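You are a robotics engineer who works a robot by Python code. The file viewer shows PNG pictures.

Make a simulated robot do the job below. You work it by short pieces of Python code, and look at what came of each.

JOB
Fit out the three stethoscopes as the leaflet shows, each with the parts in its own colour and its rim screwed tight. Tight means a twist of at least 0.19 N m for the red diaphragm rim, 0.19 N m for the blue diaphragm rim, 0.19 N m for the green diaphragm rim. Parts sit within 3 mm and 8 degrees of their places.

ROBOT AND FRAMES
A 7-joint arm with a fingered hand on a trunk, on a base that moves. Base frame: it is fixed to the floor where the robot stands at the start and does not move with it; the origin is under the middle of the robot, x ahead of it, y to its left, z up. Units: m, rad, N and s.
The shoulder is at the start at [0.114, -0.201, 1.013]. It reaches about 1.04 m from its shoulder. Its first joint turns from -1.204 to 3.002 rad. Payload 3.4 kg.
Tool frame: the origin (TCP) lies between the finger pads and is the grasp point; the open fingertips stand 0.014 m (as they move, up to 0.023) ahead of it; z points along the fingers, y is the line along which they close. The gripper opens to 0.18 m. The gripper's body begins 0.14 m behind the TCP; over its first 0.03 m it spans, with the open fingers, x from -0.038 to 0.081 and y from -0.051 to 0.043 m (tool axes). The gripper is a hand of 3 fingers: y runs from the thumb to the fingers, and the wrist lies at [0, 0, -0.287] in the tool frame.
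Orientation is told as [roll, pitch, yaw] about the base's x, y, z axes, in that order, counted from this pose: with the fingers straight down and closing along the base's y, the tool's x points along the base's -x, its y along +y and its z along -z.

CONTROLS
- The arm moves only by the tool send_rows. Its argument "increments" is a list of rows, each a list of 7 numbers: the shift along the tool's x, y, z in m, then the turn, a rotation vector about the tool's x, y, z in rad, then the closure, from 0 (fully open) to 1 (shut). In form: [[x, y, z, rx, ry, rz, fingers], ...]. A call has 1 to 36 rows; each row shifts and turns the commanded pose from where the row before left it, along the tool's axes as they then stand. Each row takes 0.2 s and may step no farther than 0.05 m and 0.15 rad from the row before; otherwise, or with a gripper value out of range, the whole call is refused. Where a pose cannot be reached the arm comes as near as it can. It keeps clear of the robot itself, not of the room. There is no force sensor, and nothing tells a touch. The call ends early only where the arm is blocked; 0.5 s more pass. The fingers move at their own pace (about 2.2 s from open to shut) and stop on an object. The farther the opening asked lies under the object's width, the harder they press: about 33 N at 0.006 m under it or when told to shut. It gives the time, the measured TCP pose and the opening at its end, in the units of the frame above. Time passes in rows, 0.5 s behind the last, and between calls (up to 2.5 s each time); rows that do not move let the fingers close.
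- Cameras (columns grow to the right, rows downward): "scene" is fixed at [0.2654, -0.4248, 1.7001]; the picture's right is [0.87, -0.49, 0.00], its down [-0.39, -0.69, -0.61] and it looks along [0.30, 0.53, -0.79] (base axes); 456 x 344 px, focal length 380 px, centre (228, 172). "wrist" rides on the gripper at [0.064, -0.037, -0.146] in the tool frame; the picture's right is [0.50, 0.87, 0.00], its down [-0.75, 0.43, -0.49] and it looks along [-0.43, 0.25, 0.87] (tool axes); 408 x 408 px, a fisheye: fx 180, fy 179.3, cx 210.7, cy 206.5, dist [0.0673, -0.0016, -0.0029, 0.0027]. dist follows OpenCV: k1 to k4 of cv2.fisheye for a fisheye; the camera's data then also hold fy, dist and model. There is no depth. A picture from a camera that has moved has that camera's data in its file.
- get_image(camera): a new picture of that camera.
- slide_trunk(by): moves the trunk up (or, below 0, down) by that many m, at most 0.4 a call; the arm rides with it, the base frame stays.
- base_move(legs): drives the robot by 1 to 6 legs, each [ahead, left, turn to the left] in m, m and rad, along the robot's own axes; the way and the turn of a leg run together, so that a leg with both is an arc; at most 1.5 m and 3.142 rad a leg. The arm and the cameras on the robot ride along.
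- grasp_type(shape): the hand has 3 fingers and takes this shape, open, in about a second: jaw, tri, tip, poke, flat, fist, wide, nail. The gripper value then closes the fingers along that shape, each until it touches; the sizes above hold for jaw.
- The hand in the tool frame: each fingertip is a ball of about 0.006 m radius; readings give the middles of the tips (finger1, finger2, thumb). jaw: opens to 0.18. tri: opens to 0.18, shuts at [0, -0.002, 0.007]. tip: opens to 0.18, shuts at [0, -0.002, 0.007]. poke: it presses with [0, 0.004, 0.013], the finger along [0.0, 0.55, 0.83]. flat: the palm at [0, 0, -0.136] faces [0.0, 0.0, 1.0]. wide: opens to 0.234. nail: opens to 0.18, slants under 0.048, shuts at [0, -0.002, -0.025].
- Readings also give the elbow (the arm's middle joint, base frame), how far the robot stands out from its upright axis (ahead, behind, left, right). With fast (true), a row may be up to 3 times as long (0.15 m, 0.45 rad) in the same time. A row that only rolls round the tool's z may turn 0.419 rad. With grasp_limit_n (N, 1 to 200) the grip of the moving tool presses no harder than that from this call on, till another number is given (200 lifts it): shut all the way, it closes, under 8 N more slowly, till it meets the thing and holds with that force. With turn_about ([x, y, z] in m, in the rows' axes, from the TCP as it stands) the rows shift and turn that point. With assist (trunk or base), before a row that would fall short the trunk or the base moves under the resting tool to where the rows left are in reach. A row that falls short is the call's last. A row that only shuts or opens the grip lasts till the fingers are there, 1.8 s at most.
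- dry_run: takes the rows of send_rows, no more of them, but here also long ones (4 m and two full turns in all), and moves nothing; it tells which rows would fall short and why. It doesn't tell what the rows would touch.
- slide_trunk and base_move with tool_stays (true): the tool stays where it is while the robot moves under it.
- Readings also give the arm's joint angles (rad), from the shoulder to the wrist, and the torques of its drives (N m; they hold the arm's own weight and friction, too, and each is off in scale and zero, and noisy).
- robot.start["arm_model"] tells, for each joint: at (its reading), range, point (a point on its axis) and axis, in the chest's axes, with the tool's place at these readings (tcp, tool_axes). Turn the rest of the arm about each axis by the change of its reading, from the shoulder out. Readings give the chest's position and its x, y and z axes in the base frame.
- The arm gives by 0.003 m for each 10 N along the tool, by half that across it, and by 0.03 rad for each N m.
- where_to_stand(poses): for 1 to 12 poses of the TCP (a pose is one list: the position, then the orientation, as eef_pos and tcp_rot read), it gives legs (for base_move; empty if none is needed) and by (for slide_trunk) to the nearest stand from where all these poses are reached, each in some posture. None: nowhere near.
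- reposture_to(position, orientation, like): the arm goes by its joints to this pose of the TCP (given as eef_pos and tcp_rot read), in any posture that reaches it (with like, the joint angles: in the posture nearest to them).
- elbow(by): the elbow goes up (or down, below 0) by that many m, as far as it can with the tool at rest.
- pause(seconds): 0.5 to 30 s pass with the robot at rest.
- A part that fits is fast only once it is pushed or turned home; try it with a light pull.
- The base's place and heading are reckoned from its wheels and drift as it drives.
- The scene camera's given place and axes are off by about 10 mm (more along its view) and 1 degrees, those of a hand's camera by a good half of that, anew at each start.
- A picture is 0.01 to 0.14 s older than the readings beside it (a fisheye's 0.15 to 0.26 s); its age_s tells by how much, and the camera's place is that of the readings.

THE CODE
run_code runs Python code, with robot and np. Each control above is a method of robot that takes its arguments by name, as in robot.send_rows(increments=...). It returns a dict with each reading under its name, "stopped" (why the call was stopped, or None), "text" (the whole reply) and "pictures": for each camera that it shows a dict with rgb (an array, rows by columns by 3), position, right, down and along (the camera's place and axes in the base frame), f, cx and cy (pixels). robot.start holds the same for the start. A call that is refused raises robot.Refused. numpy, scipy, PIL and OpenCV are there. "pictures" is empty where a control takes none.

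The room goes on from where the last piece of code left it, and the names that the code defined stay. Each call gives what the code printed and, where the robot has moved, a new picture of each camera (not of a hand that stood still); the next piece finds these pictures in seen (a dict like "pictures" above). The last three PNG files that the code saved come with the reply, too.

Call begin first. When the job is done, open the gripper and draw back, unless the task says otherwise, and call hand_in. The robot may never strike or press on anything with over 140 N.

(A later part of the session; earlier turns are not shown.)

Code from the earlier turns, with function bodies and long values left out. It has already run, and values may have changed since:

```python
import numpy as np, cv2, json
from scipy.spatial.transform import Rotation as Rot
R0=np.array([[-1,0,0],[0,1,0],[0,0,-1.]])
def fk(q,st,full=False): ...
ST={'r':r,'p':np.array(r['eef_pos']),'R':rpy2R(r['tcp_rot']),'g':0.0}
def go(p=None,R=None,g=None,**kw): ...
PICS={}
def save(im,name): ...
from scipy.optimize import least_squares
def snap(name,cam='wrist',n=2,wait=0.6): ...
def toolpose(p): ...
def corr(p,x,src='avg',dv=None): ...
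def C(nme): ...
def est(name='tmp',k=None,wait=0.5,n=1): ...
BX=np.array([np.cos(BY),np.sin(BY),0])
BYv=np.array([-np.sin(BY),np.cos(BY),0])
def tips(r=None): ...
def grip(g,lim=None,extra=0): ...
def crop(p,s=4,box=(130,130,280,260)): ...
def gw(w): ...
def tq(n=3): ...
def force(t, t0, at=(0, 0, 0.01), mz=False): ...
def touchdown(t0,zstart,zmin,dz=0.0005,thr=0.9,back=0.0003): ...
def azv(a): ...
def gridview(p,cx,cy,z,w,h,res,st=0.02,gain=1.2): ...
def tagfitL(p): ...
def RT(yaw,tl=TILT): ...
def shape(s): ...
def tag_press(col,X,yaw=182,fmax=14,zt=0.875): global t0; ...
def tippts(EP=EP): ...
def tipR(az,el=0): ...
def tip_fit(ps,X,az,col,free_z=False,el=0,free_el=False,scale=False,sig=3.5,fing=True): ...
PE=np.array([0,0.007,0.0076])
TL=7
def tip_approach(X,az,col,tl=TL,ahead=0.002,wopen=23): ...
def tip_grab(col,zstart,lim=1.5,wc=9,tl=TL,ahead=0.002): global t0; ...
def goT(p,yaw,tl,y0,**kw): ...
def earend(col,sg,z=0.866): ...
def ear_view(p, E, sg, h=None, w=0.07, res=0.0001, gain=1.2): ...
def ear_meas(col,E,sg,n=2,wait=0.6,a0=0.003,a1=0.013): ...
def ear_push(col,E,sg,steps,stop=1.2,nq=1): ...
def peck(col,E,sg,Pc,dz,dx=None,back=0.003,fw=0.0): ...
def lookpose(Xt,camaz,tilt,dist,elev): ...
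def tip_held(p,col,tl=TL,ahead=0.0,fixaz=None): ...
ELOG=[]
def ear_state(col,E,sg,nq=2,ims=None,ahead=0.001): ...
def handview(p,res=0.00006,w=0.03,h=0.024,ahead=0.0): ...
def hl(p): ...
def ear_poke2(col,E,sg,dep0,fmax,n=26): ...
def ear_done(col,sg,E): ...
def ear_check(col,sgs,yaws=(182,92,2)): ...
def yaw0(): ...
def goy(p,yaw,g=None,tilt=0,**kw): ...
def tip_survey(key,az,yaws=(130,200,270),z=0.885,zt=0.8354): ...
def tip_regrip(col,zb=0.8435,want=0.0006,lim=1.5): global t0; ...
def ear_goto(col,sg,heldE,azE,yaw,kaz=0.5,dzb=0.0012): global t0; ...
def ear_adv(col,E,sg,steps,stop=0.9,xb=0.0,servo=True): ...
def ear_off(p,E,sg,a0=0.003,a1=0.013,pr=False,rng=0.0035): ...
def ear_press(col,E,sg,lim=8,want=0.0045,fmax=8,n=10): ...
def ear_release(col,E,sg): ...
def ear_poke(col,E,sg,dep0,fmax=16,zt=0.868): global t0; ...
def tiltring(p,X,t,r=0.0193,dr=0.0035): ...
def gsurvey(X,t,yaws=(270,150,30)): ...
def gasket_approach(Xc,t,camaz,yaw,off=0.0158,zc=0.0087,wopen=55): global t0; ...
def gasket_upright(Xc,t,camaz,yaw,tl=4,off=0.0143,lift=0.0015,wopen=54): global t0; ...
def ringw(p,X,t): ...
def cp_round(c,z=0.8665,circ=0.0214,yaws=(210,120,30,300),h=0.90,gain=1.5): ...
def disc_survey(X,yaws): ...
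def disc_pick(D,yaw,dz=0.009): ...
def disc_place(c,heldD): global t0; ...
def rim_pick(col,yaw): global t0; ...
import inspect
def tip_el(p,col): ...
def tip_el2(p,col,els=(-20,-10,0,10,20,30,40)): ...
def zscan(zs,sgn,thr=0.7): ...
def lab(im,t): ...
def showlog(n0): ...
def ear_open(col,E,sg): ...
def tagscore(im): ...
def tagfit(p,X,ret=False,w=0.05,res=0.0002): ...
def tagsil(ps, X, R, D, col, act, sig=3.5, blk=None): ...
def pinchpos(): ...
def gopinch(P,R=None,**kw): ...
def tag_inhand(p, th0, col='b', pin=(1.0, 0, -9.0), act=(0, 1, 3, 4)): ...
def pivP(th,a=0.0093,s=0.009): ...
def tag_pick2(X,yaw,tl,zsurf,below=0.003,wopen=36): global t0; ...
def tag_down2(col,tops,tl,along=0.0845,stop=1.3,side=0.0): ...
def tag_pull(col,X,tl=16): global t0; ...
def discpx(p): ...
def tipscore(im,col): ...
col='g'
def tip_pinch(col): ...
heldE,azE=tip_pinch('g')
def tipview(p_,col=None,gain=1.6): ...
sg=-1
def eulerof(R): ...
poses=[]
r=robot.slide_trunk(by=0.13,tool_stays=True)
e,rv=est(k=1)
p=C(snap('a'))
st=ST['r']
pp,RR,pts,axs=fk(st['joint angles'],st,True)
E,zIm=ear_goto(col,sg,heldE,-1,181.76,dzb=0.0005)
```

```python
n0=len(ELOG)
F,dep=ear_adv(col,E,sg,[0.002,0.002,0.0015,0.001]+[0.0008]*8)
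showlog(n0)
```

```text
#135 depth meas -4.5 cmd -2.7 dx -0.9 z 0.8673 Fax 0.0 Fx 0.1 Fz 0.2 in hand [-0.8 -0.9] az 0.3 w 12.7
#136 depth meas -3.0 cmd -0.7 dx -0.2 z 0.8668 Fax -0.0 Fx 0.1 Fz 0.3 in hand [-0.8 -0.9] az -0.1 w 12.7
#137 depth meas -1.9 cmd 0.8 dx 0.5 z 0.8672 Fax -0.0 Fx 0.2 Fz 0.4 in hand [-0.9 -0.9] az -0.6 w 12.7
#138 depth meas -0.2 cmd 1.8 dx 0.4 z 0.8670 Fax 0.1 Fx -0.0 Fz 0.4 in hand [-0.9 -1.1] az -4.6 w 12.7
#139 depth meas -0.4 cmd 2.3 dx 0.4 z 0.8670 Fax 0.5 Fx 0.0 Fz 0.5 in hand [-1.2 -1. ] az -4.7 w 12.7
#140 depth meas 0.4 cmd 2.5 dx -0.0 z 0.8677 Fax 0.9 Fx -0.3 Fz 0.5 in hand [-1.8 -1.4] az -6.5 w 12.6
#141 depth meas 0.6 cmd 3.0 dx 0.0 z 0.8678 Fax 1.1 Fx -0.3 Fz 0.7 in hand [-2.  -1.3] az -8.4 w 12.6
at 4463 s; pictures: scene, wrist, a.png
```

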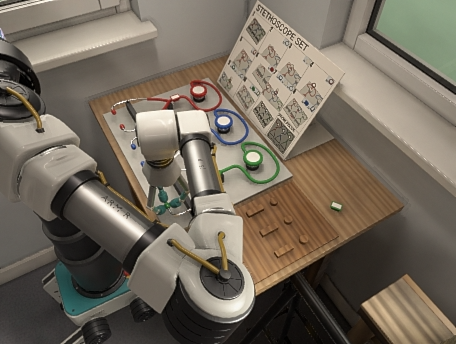

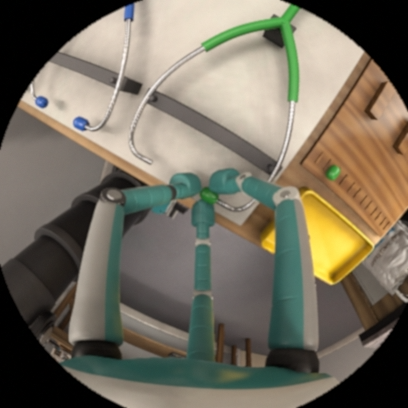

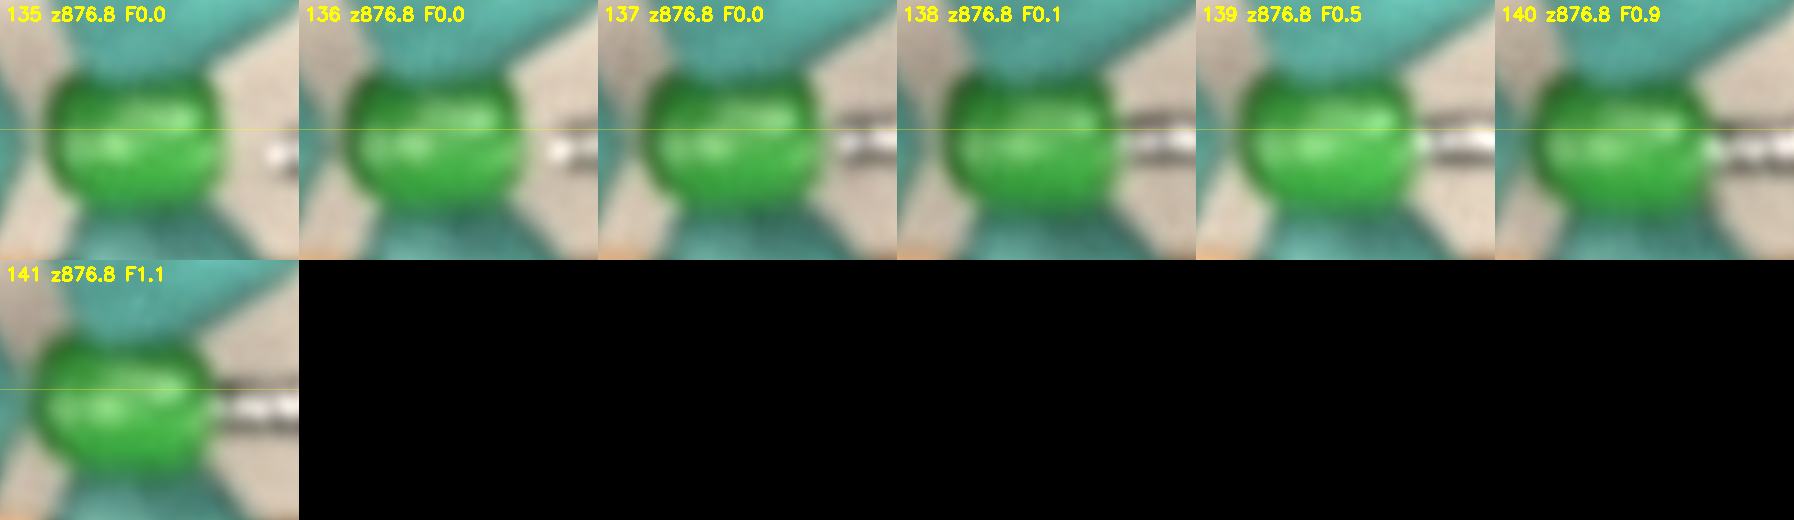

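```python
n0=len(ELOG)
go(ST['p']-BX*0.0003,quiet=True,step=0.002)
grip(gw(8),4);ear_state(col,E,sg,nq=1,ahead=0.002)
for i in range(2):
    go(ST['p']+sg*BYv*0.001,quiet=True,step=0.002,tol=0.014);ear_state(col,E,sg,nq=2,ahead=0.003)
showlog(n0-1)
```

```text
#142 depth meas 1.5 cmd 2.9 dx 0.4 z 0.8675 Fax 0.6 Fx 0.2 Fz 0.7 in hand [-2.2 -1. ] az -4.4 w 11.1
#143 depth meas 1.3 cmd 3.7 dx 0.6 z 0.8674 Fax 1.6 Fx 0.2 Fz 0.5 in hand [-2.4 -1.2] az -4.5 w 11.6
#144 depth meas 1.9 cmd 4.7 dx 0.6 z 0.8668 Fax 2.5 Fx 0.6 Fz 0.6 in hand [-2.4 -1.3] az -4.6 w 13.1
at 4468 s; pictures: scene, wrist, a.png
```

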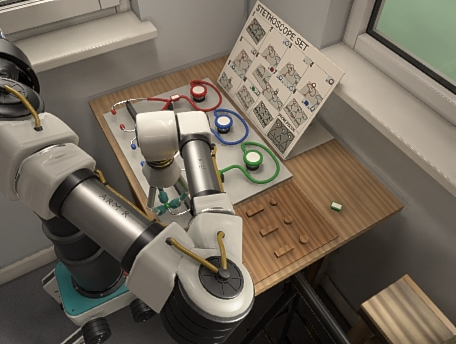

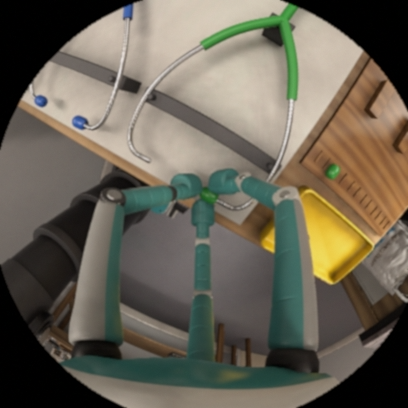

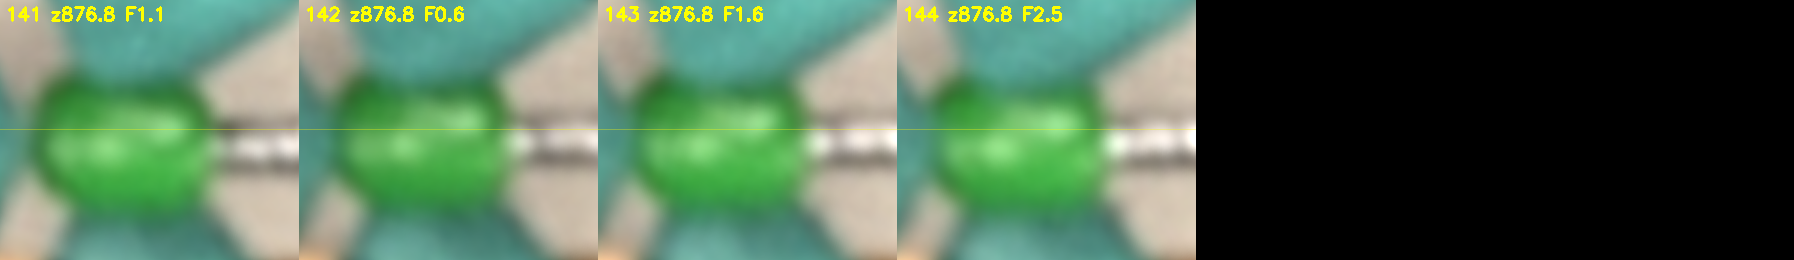

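```python
n0=len(ELOG)
F,dep=ear_press(col,E,sg,want=0.0065)
if dep<0.006: F,dep=ear_press(col,E,sg,lim=9,want=0.007,fmax=11,n=4)
showlog(n0-1)
```

```text
#145 depth meas 2.3 cmd 5.1 dx 0.8 z 0.8669 Fax 2.7 Fx 0.7 Fz 0.9 in hand [-2.  -1.7] az -3.1 w 13.1
#146 depth meas 2.8 cmd 6.1 dx 1.0 z 0.8671 Fax 3.2 Fx 0.9 Fz 1.3 in hand [-1.9 -1.5] az -1.9 w 13.2
#147 depth meas 3.1 cmd 6.9 dx 1.2 z 0.8670 Fax 3.7 Fx 1.1 Fz 0.2 in hand [-2.1 -1.6] az -2.6 w 13.3
#148 depth meas 3.1 cmd 7.6 dx 1.1 z 0.8674 Fax 4.5 Fx 0.6 Fz 0.5 in hand [-2.5 -1.6] az -3.4 w 13.3
#149 depth meas 3.6 cmd 8.4 dx 0.8 z 0.8681 Fax 4.6 Fx 0.3 Fz 0.4 in hand [-2.7 -1.6] az -5.2 w 13.9
#150 depth meas 3.2 cmd 8.6 dx 0.9 z 0.8686 Fax 6.1 Fx 0.5 Fz 0.5 in hand [-3.4 -1.5] az -1.6 w 14.2
#151 depth meas 4.7 cmd 9.3 dx 1.0 z 0.8680 Fax 6.9 Fx 0.8 Fz 0.9 in hand [-3.7 -1.5] az -4.9 w 14.5
#152 depth meas 5.6 cmd 9.8 dx 0.8 z 0.8683 Fax 7.7 Fx -0.6 Fz 0.1 in hand [-4.2 -2.1] az -2.7 w 14.6
#153 depth meas 5.1 cmd 10.7 dx 0.8 z 0.8679 Fax 8.5 Fx 0.1 Fz -0.3 in hand [-4.4 -2. ] az -2.7 w 14.5
#154 depth meas 5.3 cmd 10.3 dx 1.1 z 0.8679 Fax 8.0 Fx -0.2 Fz 0.3 in hand [-4.7 -1.7] az -5.4 w 12.6
#155 depth meas 5.4 cmd 11.1 dx 1.0 z 0.8681 Fax 8.6 Fx -0.3 Fz 0.9 in hand [-5.  -1.7] az -4.5 w 11.8
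#156 depth meas 6.0 cmd 12.0 dx 1.1 z 0.8681 Fax 7.9 Fx -0.1 Fz 0.7 in hand [-5.1 -1.7] az -5.6 w 12.9
#157 depth meas 9.1 cmd 13.4 dx 0.9 z 0.8679 Fax 7.7 Fx -0.5 Fz 0.3 in hand [-4.7 -1.8] az -4.6 w 12.9
at 4481 s; pictures: scene, wrist, a.png
```

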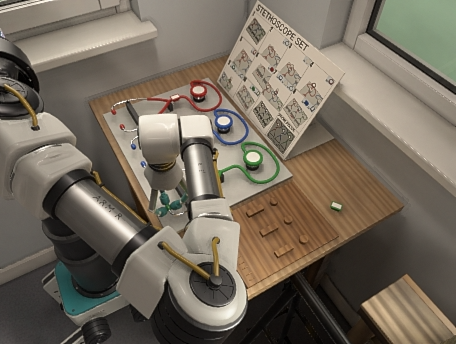

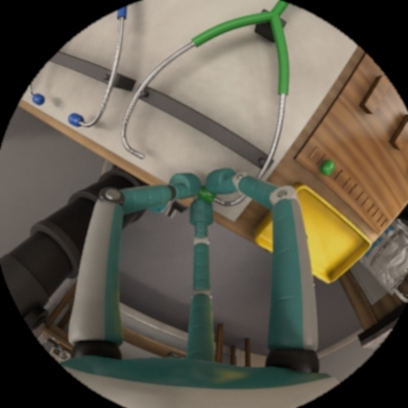

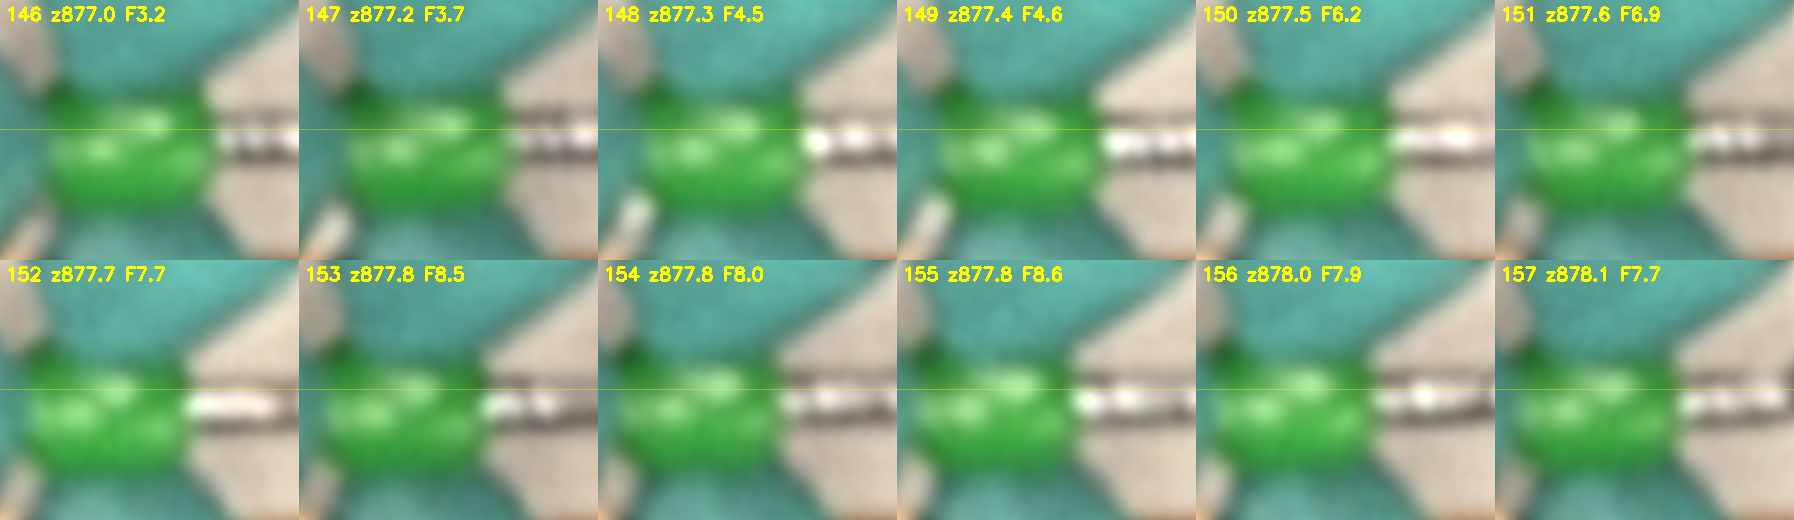

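```python
dep=ear_release(col,E,sg)
if dep is not None and dep>0.005:
    ear_poke(col,E,sg,dep)
    ear_check(col,[-1],yaws=(182,92,240))
```

```text
#158 depth meas 8.2 cmd 11.9 dx 1.1 z 0.8677 Fax 6.2 Fx -0.7 Fz 0.3 in hand [-4.1 -1.8] az -3.9 w 13.0
#159 depth meas 8.2 cmd 10.7 dx 0.6 z 0.8679 Fax 3.8 Fx -0.4 Fz 0.7 in hand [-3.4 -1.8] az -5.2 w 12.6
#160 depth meas 8.9 cmd 10.0 dx 0.7 z 0.8688 Fax 1.3 Fx -0.4 Fz -0.3 in hand [-2.5 -1.2] az -2.6 w 12.5
#161 depth meas 8.7 cmd 9.9 dx 0.7 z 0.8684 Fax -0.6 Fx -0.5 Fz 0.5 in hand [-1.2 -1.3] az -5.2 w 12.4
[0.391  0.1281 0.868 ] -85.67455219132886 depth 8.8 dx -0.1
gop [0.3906 0.1455 0.8753] [array([-1.5,  0.2, -0.8]), array([ 0.2,  0.3, -0.1]), array([ 0.1,  0.3, -0.1])] [-0.11  0.09 -0.12] q [ 1.12  1.   -1.53  2.43 -2.    1.54 -0.16]
TCP mm:F   -17.4:-0.0(-0.0,0.0) -15.9:0.1(-0.0,-0.0) -15.6:0.3(0.1,0.6) -14.3:0.5(-0.0,0.7) -13.2:0.6(-0.2,-0.1) -12.8:1.5(0.3,1.2) -11.8:2.8(0.5,0.9) -11.3:4.5(0.1,0.7) -11.6:5.5(0.1,0.0) -10.6:7.2(0.2,0.7) -10.0:8.0(0.5,0.8) -9.8:9.0(0.6,1.4) -9.7:10.2(-0.1,-0.7) -9.0:12.7(-0.5,1.4) -8.8:14.2(-0.2,0.2) -6.8:14.7(1.4,0.5) -7.7:16.4(0.7,1.7)
g -1 [0.3912 0.1264 0.8667] depth 10.5 dx -0.1 az off 1.3 rms 0.16
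at 4537 s; pictures: scene, wrist, b.png, a.png
```

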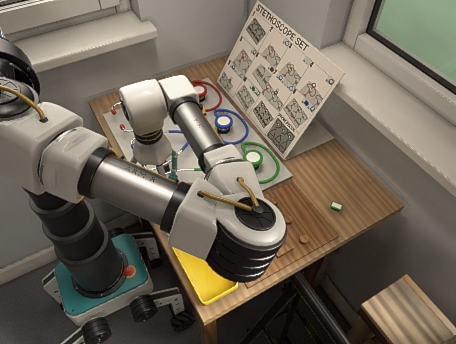

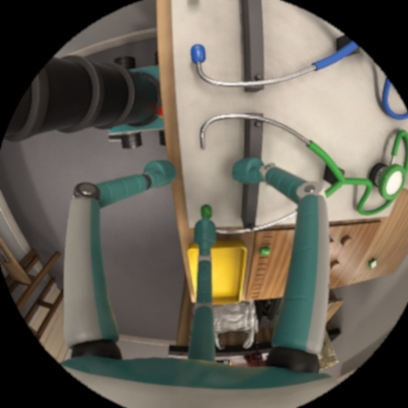

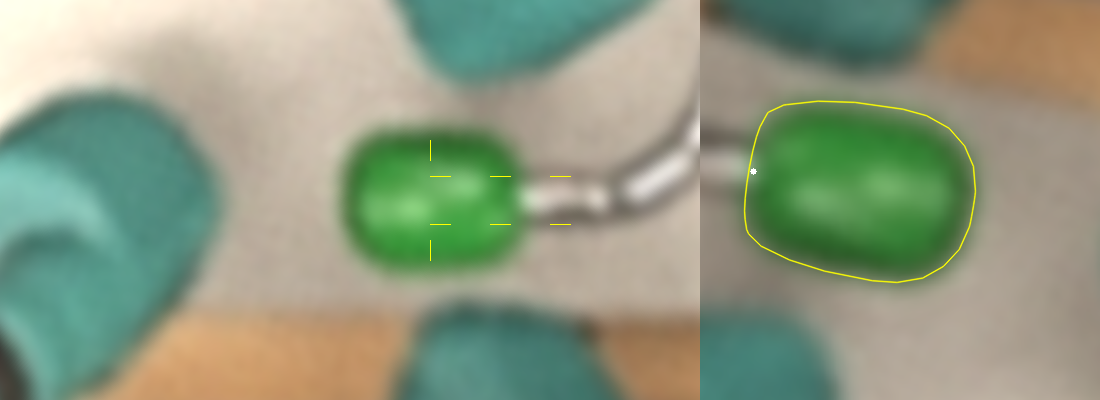

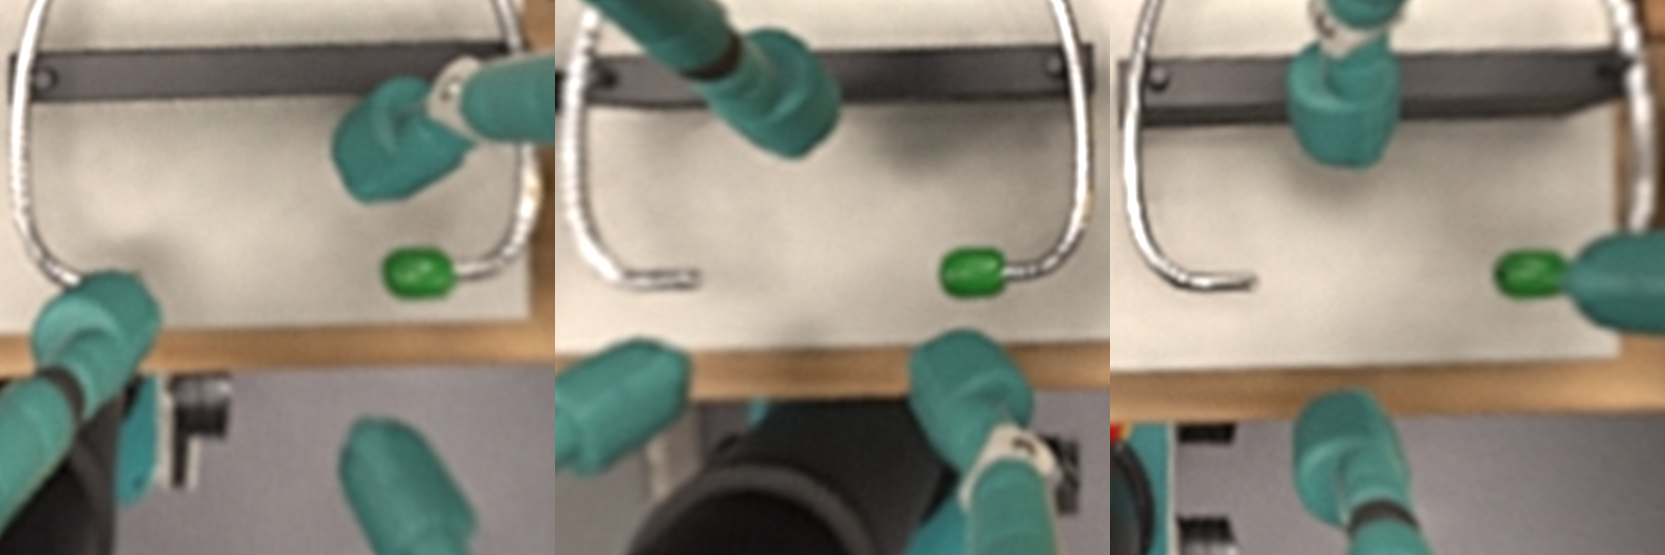

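```python
E1=earend('g',1,0.868);RE=RT(1.76,TL);P=E1-BYv*0.0135-RE@PE
go([*ST['p'][:2],0.915],quiet=True)
try:
    goT([P[0],P[1],0.915],1.76,TL,yaw0(),quiet=True);print(np.round(ST['r']['joint angles'],2),ST['r']['text'][-520:])
except Exception as e: print('no',e)
```

```text
would fall short: row 7, 8, 9, 10, 11, 16 (row 7: joint 4 at its end (1 is at the shoulder); short by 0.002 m and 0.192 rad; another posture of the arm reaches the last pose; with assist the robot looks for a place from which the rows are in reach)
fingertips at the last pose, as now bent (base frame): [[0.359, 0.196, 0.907], [0.421, 0.198, 0.907], [0.392, 0.142, 0.914]]
no dry run
at 4537 s; pictures: scene, wrist
```

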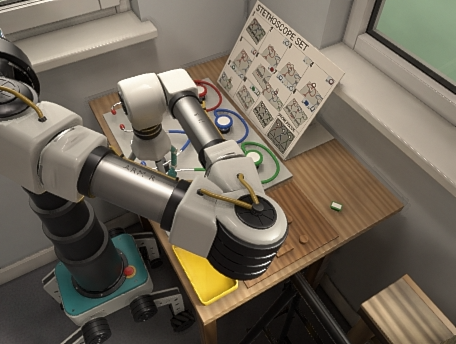

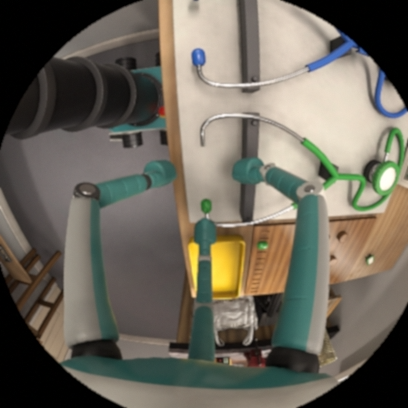

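```python
goy([P[0]+0.02,P[1],0.915],30,quiet=True);print(np.round(ST['r']['joint angles'],2))
go([P[0],P[1],0.905],RT(20,TL),quiet=True);print(np.round(ST['r']['joint angles'],2));print(ST['r']['text'][-420:])
```

```text
[ 0.98  0.85 -1.22  2.4  -1.93  1.77  2.48]
[ 0.98  0.73 -1.31  2.44 -2.03  1.92  2.81]
, 2.81]
joint torques: [14.24, 4.38, 6.33, 2.93, 0.87, 0.04, 0.03]
elbow: [0.4236, -0.1331, 1.1263]
joints allow a turn about the tool's z of: [0.175, -6.109]
trunk travel left (down, up): [-0.402, 0.14]
robot x, y, heading: [0.1425, 0.3008, 0.001]
stands out: [0.375, 0.274, 0.25, 0.513]
chest position: [0.1506, 0.2995, 1.2964]
chest axes: [[0.9999, -0.0022, -0.0161], [0.0022, 1.0, 0.0034], [0.0161, -0.0034, 0.9999]]
at 4545 s; pictures: scene, wrist
```

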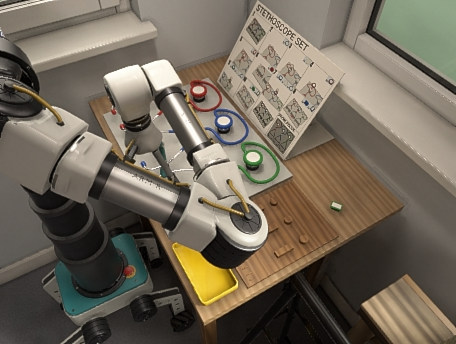

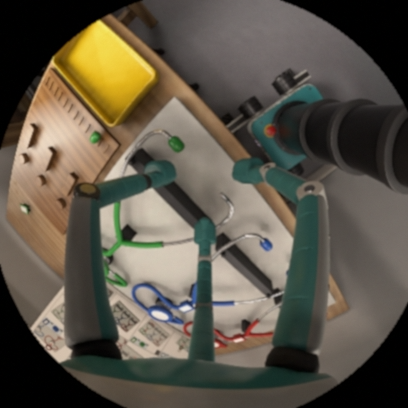

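```python
stH=dict(ST['r']);stL=dict(PICS['cr210']['st']);print(stL['chest position'],stL['joint angles'])
def ik(P,R,st,q0,ez):
    def res(q):
        pp,RR,pts,axs=fk(q,st,True);return np.r_[(pp-P)*10,Rot.from_matrix(RR@R.T).as_rotvec(),(pts[3][2]-ez)*3]
    s=least_squares(res,q0);return s.x,s.cost,fk(s.x,st,True)[2][3]
for name,st in (('low',stL),('high',stH)):
    zc=st['chest position'][2]
    for dz in (-0.15,-0.08,0,0.08,0.15):
        o=[]
        for d_ in (0.016,-0.012):
            q,c,el=ik(E1-BYv*d_-RE@PE,RE,st,np.array([1.4,0.6,-1.5,2.3,-1.6,1.7,3.1]),zc+dz);o.append(np.round(q,2))
        print(name,dz,o[0],o[1][[3,5,6]],'q7-2pi',np.round(np.array([o[0][6],o[1][6]])-2*np.pi,2),'%.0e'%c,np.round(el,2))
```

```text
[0.1771, 0.2989, 1.165] [1.67, 0.749, -1.503, 1.737, -1.566, 1.635, -1.107]
low -0.15 [ 1.16  0.61 -1.08  2.52 -1.66  2.12  3.33] [2.48 2.12 3.4 ] q7-2pi [-2.95 -2.88] 4e-21 [ 0.51 -0.06  1.02]
low -0.08 [ 1.4   0.68 -1.31  2.52 -1.61  1.91  3.34] [2.48 1.9  3.42] q7-2pi [-2.94 -2.86] 6e-26 [ 0.52 -0.08  1.08]
low 0 [ 1.68  0.71 -1.59  2.52 -1.56  1.68  3.35] [2.48 1.67 3.42] q7-2pi [-2.93 -2.86] 2e-24 [ 0.53 -0.09  1.17]
low 0.08 [ 1.96  0.68 -1.87  2.52 -1.5   1.44  3.33] [2.48 1.44 3.41] q7-2pi [-2.95 -2.87] 6e-20 [ 0.52 -0.08  1.24]
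low 0.15 [ 2.19  0.6  -2.09  2.52 -1.45  1.23  3.31] [2.48 1.23 3.38] q7-2pi [-2.97 -2.9 ] 9e-31 [ 0.51 -0.06  1.32]
high -0.15 [ 1.04  0.77 -1.46  2.38 -2.04  1.78  3.1 ] [2.34 1.77 3.18] q7-2pi [-3.18 -3.1 ] 1e-21 [ 0.45 -0.11  1.15]
high -0.08 [ 1.34  0.73 -1.78  2.37 -1.95  1.57  3.21] [2.33 1.57 3.29] q7-2pi [-3.07 -2.99] 1e-22 [ 0.49 -0.1   1.22]
high 0 [ 1.63  0.63 -2.08  2.36 -1.88  1.33  3.32] [2.33 1.32 3.38] q7-2pi [-2.96 -2.9 ] 4e-30 [ 0.51 -0.06  1.3 ]
high 0.08 [ 1.87  0.45 -2.34  2.36 -1.82  1.06  3.42] [2.32 1.05 3.47] q7-2pi [-2.86 -2.81] 1e-23 [ 0.53 -0.01  1.38]
high 0.15 [ 2.06  0.21 -2.54  2.36 -1.77  0.76  3.52] [2.32 0.76 3.55] q7-2pi [-2.76 -2.73] 2e-28 [0.52 0.07 1.45]
at 4545 s; pictures: none, as the robot has not moved
```

```python
goy([P[0]+0.03,P[1],0.915],30,quiet=True);goy([P[0]+0.03,P[1],0.915],320,quiet=True)
go([P[0],P[1],0.905],RT(330,TL),quiet=True);print(np.round(ST['r']['joint angles'],2),ST['r']['elbow'])
r=robot.elbow(by=1.34-ST['r']['elbow'][2]);ST['r']=r;print(np.round(r['joint angles'],2),r['elbow'],r['stopped']);est(k=1)
go([P[0],P[1],0.905],RT(361.76,TL),quiet=True);print(np.round(ST['r']['joint angles'],2),ST['r']['elbow'])
for k in range(3):
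    go(ST['p']+[0,0.02,0],quiet=True,step=0.004);go(ST['p']-[0,0.02,0],quiet=True,step=0.004);print(np.round(ST['r']['joint angles'],2),ST['r']['elbow'])
```

```text
[ 1.45  0.73 -1.78  2.36 -1.79  1.54 -2.54] [0.4715, -0.1322, 1.2441]
[ 1.74  0.63 -2.1   2.35 -1.71  1.27 -2.48] [0.4937, -0.1, 1.3289] None
[ 1.75  0.56 -2.14  2.39 -1.81  1.27 -2.91] [0.5047, -0.0755, 1.3458]
[ 1.75  0.56 -2.13  2.39 -1.81  1.27 -2.91] [0.5058, -0.079, 1.3446]
[ 1.74  0.56 -2.13  2.39 -1.81  1.28 -2.91] [0.5057, -0.0804, 1.3406]
[ 1.74  0.56 -2.13  2.39 -1.81  1.28 -2.91] [0.5053, -0.0799, 1.3432]
at 4569 s; pictures: scene, wrist
```

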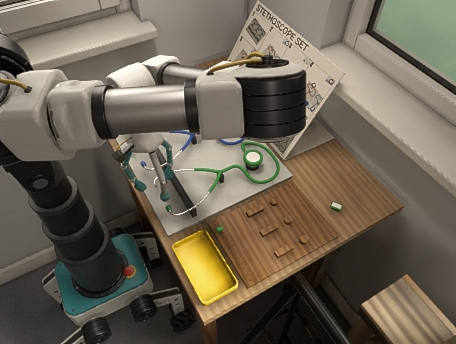

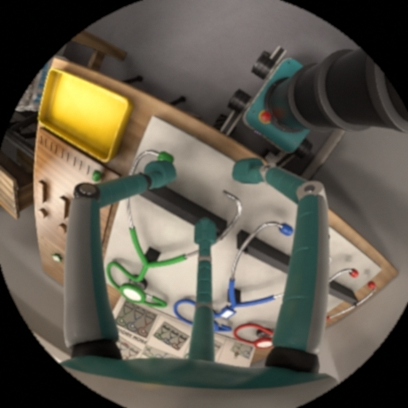

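```python
go([*ST['p'][:2],0.915],RT(340,3),quiet=True)
goy([0.49,0.04,0.91],270,quiet=True);est(k=0.9)
X,az,ps=tip_survey('g2',0,yaws=(130,200,270))
print('flip',tip_fit(ps,X,az+180,'g')[5],'as is',tip_fit(ps,X,az,'g')[5],ST['r']['elbow'])
save(np.hstack([gridview(p_,X[0]-0.01,X[1],0.838,0.1,0.1,0.00018,st=0.02,gain=1.1) for p_ in ps]),'b.png')
```

```text
free z [0.4855 0.0286 0.8353] 0.5237439375776562 0.07597547239489442
[0.4855 0.0286 0.8354] 0.5035287523092542 0.07938898155846905
flip 0.08418279021679168 as is 0.07953503433637121 [0.3167, -0.2545, 1.3036]
at 4587 s; pictures: scene, wrist, a.png, b.png
```

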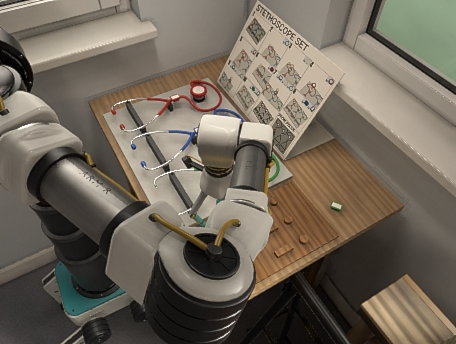

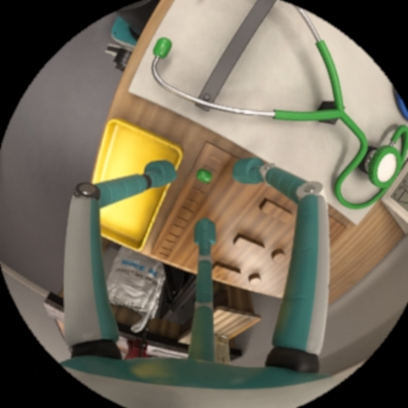

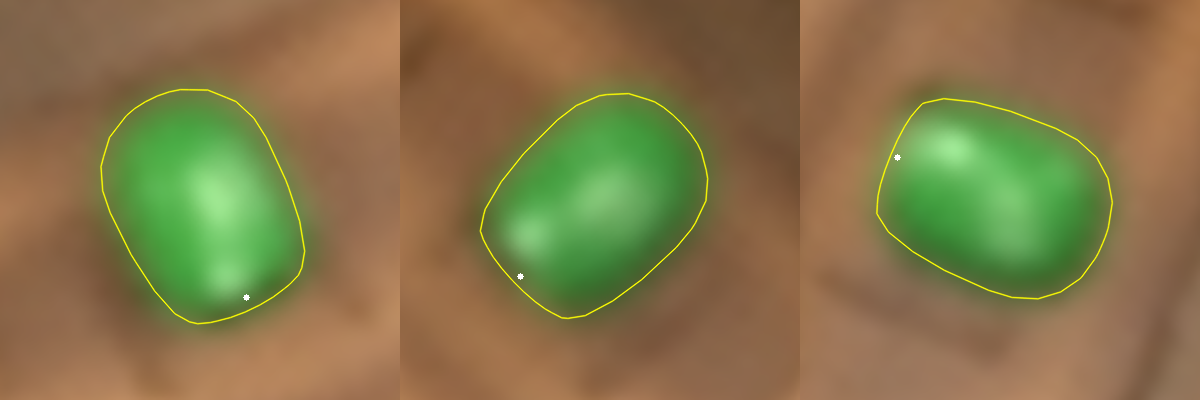

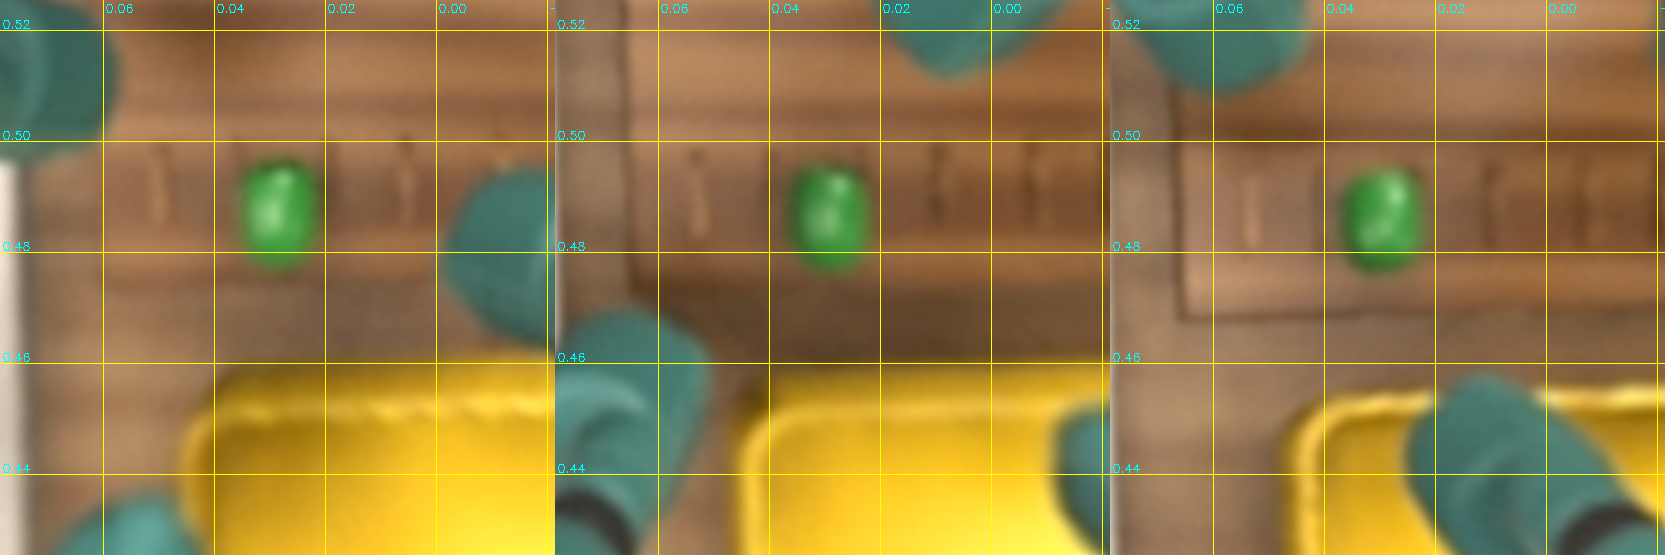

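```python
off,im,p=tip_approach(X,az,'g',tl=16,ahead=0.0005,wopen=23)
t0=tq(2);zc=touchdown(t0,ST['p'][2]-0.0005,0.841,dz=0.0004,thr=0.6,back=0.0006)
p=C(snap('ep0',n=2));h,a_,im=tip_held(p,'g',tl=16);print(p['P'],tips(),np.round(force(tq(2),t0,at=PE),1));ims=[crop(p,5,(150,140,260,245))]
grip(gw(10),1.5);print(tips());go(ST['p']+[0,0,0.005],quiet=True,step=0.002);print(tips())
p=C(snap('a'));tip_held(p,'g',tl=16);ims.append(crop(p,5,(150,140,260,245)))
save(np.hstack(ims),'a.png')
```

```text
gop [0.4814 0.0286 0.8606] [array([ 2.1, -0.3,  0.7]), array([0.2, 0.1, 0.4])] [ 0.11 -0.24  0.02] q [ 1.49  1.1  -1.96  1.89 -1.57  1.34 -2.38]
 h 0.016 [  0.6   0.9 -15.8] az -3.9
 h 0.008 [ 1.  -1.1 -7.5] az 2.3
 h 0.004 [-0.2  0.4 -3.1] az -2.2
  touch at cmd z 0.8467 F [ 0.1 -0.   0.6]
  tip off pinch mm [-0.3  0.7  0. ] az -1.4 rms 0.15
[0.4803 0.028  0.8467] w 0.0220 r [18.6 17.3 18.3] z [7.1 6.5 7.8] [0.2 0.1 0.2]
w 0.0151 r [14.9 12.9 10.8] z [7.3 7.1 6.7]
w 0.0145 r [13.9 12.9 10.8] z [6.7 7.1 6.7]
  tip off pinch mm [-2.   0.2  0. ] az -3.0 rms 0.11
at 4607 s; pictures: scene, wrist, a.png
```

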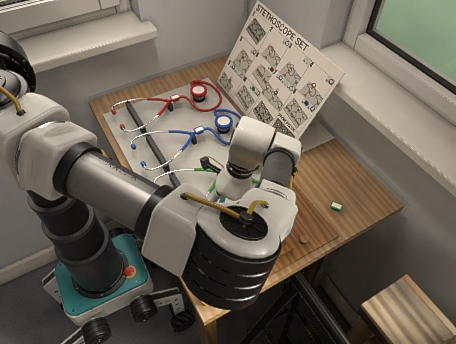

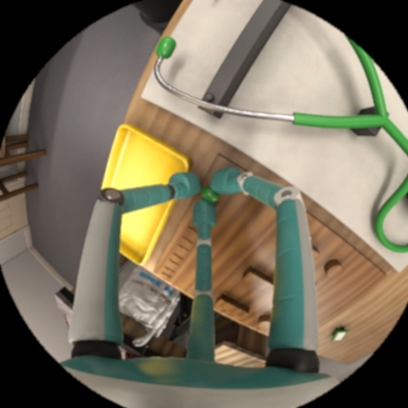

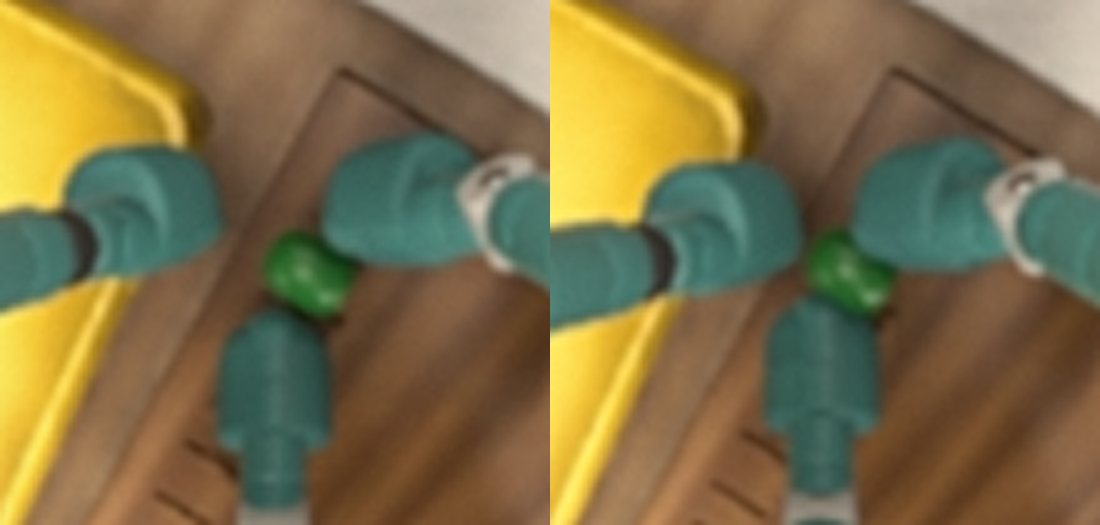

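```python
go(ST['p']+[0.036,-0.005,0],quiet=True,step=0.006)
est(k=0.6);t0=tq(2);zc=touchdown(t0,0.849,0.841,dz=0.0004,thr=0.6,back=0.0003)
grip(gw(25),2);robot.pause(seconds=1);p=C(snap('a'))
X,az,_,_,_,_=tip_fit([p],np.r_[(p['P']+p['R']@PE)[:2],0.8354],0,'g');print(X,az)
go(ST['p']+[0,0,0.014],quiet=True,step=0.004)
off,im,p=tip_approach(X,az,'g',ahead=0,wopen=24)
heldE,azE=tip_regrip('g');print(heldE,azE)
save(tipview(C('ep2'),gain=1.2),'b.png')
```

```text
touch at cmd z 0.8458 F [0.2 0.2 1.2]
[0.5219 0.0232 0.8354] 2.3401067320365883
gop [0.5159 0.023  0.8598] [array([-0.1,  0.5,  0.3]), array([-0.3,  0.4,  0.8])] [-0.34 -0.01  0.14] q [ 1.49  1.15 -1.9   1.94 -1.68  1.29 -2.38]
 h 0.016 [ -0.4   1.5 -16. ] az 3.8
 h 0.008 [ 0.2  0.2 -8.1] az 2.4
 h 0.004 [ 0.1  0.9 -3.2] az 3.7
  tip off pinch mm [-0.2  0.1  0. ] az 0.6 rms 0.12
  touch at cmd z 0.8435 F [0.2 0.2 1. ]
  tip off pinch mm [ 0.  -0.2  0. ] az -1.0 rms 0.14
[0.5158 0.0234 0.844 ]
w 0.0149 r [13.2 13.4 13.2] z [7.  7.8 7.7] [-0.  -0.  -0.3]
  tip off pinch mm [-1.1 -0.6  0. ] az -1.4 rms 0.09
w 0.0156 r [13.2 13.4 13.2] z [7.  7.8 7.7]
  tip off pinch mm [-1.  -0.6  0. ] az -1.6 rms 0.09
[-0.0006  0.006   0.0077] -1.6321581277404622
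at 4647 s; pictures: scene, wrist, a.png, b.png
```

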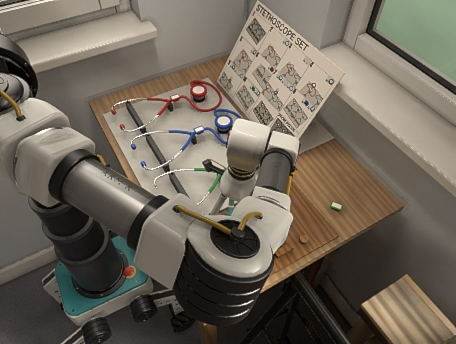

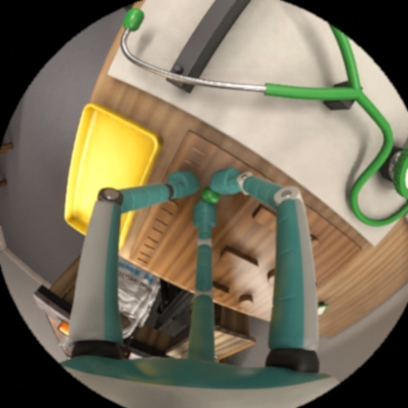

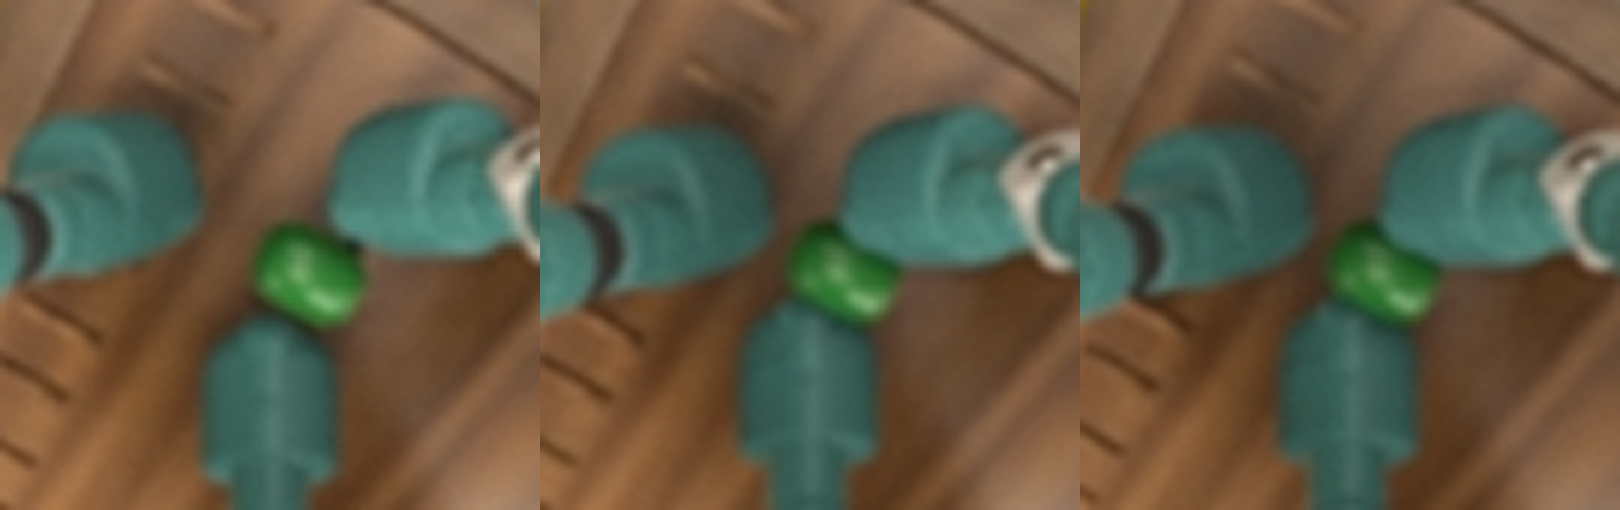

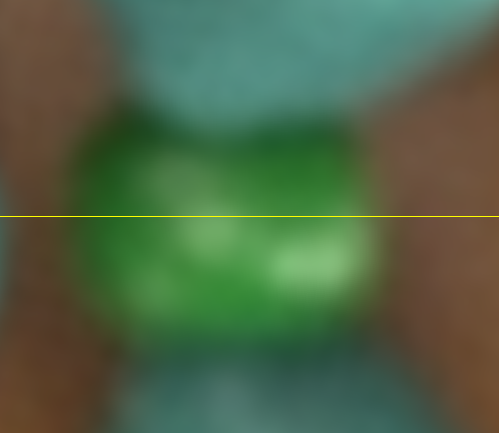

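```python
sg=1
go([*ST['p'][:2],0.903],quiet=True,step=0.008)
goT([0.47,0.167,0.903],320,TL,yaw0(),step=0.014,astep=0.07,quiet=True);print(np.round(ST['r']['joint angles'],2),ST['r']['elbow'],tips())
if ST['r']['elbow'][2]<1.34:
    r=robot.elbow(by=1.355-ST['r']['elbow'][2]);ST['r']=r;print(np.round(r['joint angles'],2),r['elbow'],r['stopped']);est(k=1)
p=C(snap('a'));tip_held(p,'g');print(tips())
E,zIm=ear_goto(col,sg,heldE,0,361.5,dzb=0.0007)
print(ST['p'],np.round(ST['r']['joint angles'],2),ST['r']['elbow'])
save(tipview(C('a')),'b.png')
```

```text
[ 1.55  0.77 -1.85  2.14 -1.7   1.44 -2.64] [0.4641, -0.1453, 1.2797] w 0.0156 r [13.2 13.4 13.2] z [7.  7.8 7.7]
[ 1.66  0.72 -2.05  2.11 -1.68  1.29 -2.62] [0.4738, -0.129, 1.3283] None
  tip off pinch mm [-0.8 -0.3  0. ] az 15.5 rms 0.19
w 0.0156 r [13.2 13.4 13.2] z [7.  7.8 7.7]
gop [0.3889 0.1795 0.8895] [array([-2.9, -0.6,  0.6]), array([ 1.6, -0.2, -1. ])] [ 0.13 -0.03 -0.18] q [ 1.65  0.58 -2.1   2.37 -1.87  1.32 -2.92]
  tip off pinch mm [-1.1 -0.6  0. ] az 5.2 rms 0.14
  tube off -3.4 score 0.18
w 0.0156 r [13.2 13.4 13.2] z [7.  7.8 7.7]
Traceback (most recent call last):
  File "code345", line 7, in <module>
    E,zIm=ear_goto(col,sg,heldE,0,361.5,dzb=0.0007)
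          ~~~~~~~~^^^^^^^^^^^^^^^^^^^^^^^^^^^^^^^^^
  File "code179", line 9, in ear_goto
    assert ST['r']['gripper_width']>0.0105 and abs(o)<0.003
           ^^^^^^^^^^^^^^^^^^^^^^^^^^^^^^^^^^^^^^^^^^^^^^^^
AssertionError
at 4665 s; pictures: scene, wrist
```

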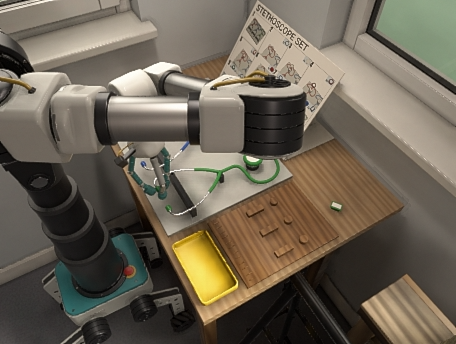

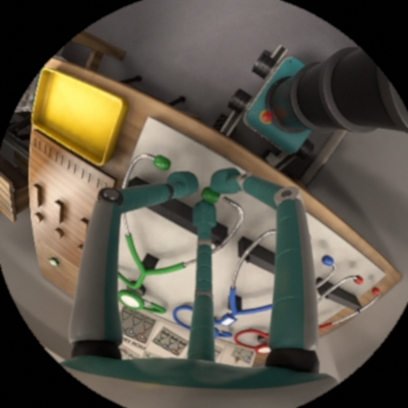

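```python
E=earend(col,sg,0.868);p=C(snap('a',n=4));ear_off(p,E,sg,pr=True)
save(cv2.resize(ear_view(p,E,sg,w=0.06,gain=1.5),None,fx=1.3,fy=1.3,interpolation=cv2.INTER_CUBIC),'a.png')
```

```text
tube off -3.4 score 0.17
at 4668 s; pictures: scene, wrist, a.png
```

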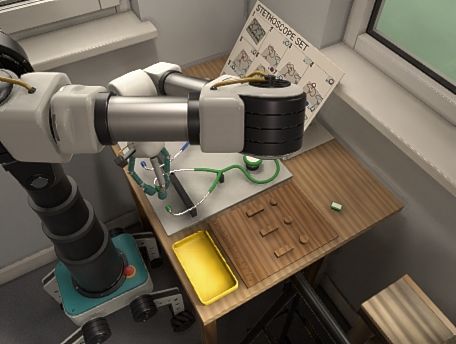

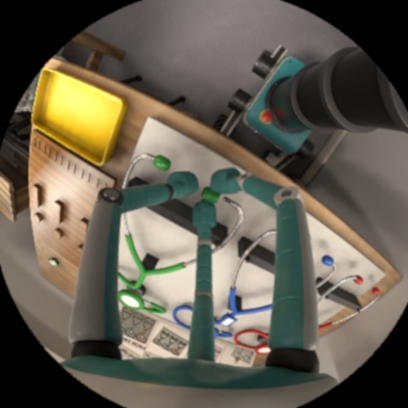

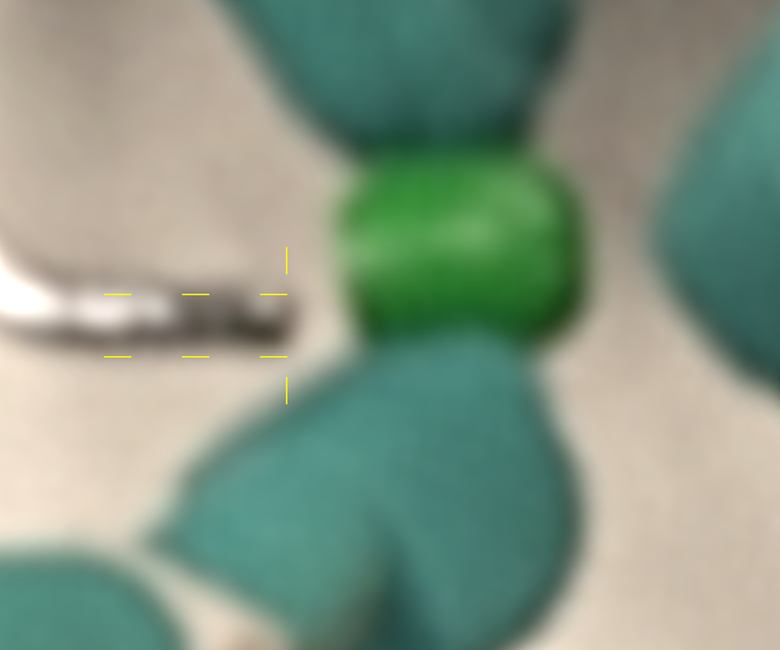

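```python
_ear_off0=ear_off
def ear_off(p,E,sg,a0=0.003,a1=0.013,pr=False,rng=0.0022): return _ear_off0(p,E,sg,a0,a1,pr,rng)
ear_off(p,E,sg,pr=True)
E,zIm=ear_goto(col,sg,heldE,0,361.0,dzb=0.0007)
print(ST['p'],np.round(ST['r']['joint angles'],2),ST['r']['elbow'])
save(tipview(C('a')),'b.png')
```

```text
tube off 1.3 score 0.10
gop [0.3889 0.1795 0.8895] [array([-0.1,  0.7, -0.2]), array([ 0.6,  0.8, -0.5])] [-0.39  0.07 -0.19] q [ 1.65  0.6  -2.1   2.37 -1.86  1.31 -2.93]
  tip off pinch mm [-1.1 -0.6  0. ] az 7.2 rms 0.15
  tube off 1.4 score 0.21
w 0.0156 r [13.2 13.4 13.2] z [7.  7.8 7.7]
  touch at cmd z 0.8848 F [-0.   0.6  2.1]
touch meas 0.8847 [ 1.  -0.7 -0.9]
  tip off pinch mm [-1.  -0.9  0. ] az 5.9 rms 0.14
  tip z 0.8679 dx 0.8 gap 4.8
   TCP z 0.8763 want 0.8763
  tip off pinch mm [-1.  -0.9  0. ] az 5.3 rms 0.14
  tip z 0.8679 dx 0.7 gap 4.8
   TCP z 0.8763 want 0.8763
  tip off pinch mm [-1.  -0.9  0. ] az 5.2 rms 0.14
  tip z 0.8674 dx -0.5 gap 4.3
   TCP z 0.8758 want 0.8763
[0.3911 0.1821 0.8764] [ 1.62  0.59 -2.1   2.34 -1.89  1.31 -2.92] [0.5021, -0.0874, 1.306]
at 4701 s; pictures: scene, wrist, a.png, b.png
```

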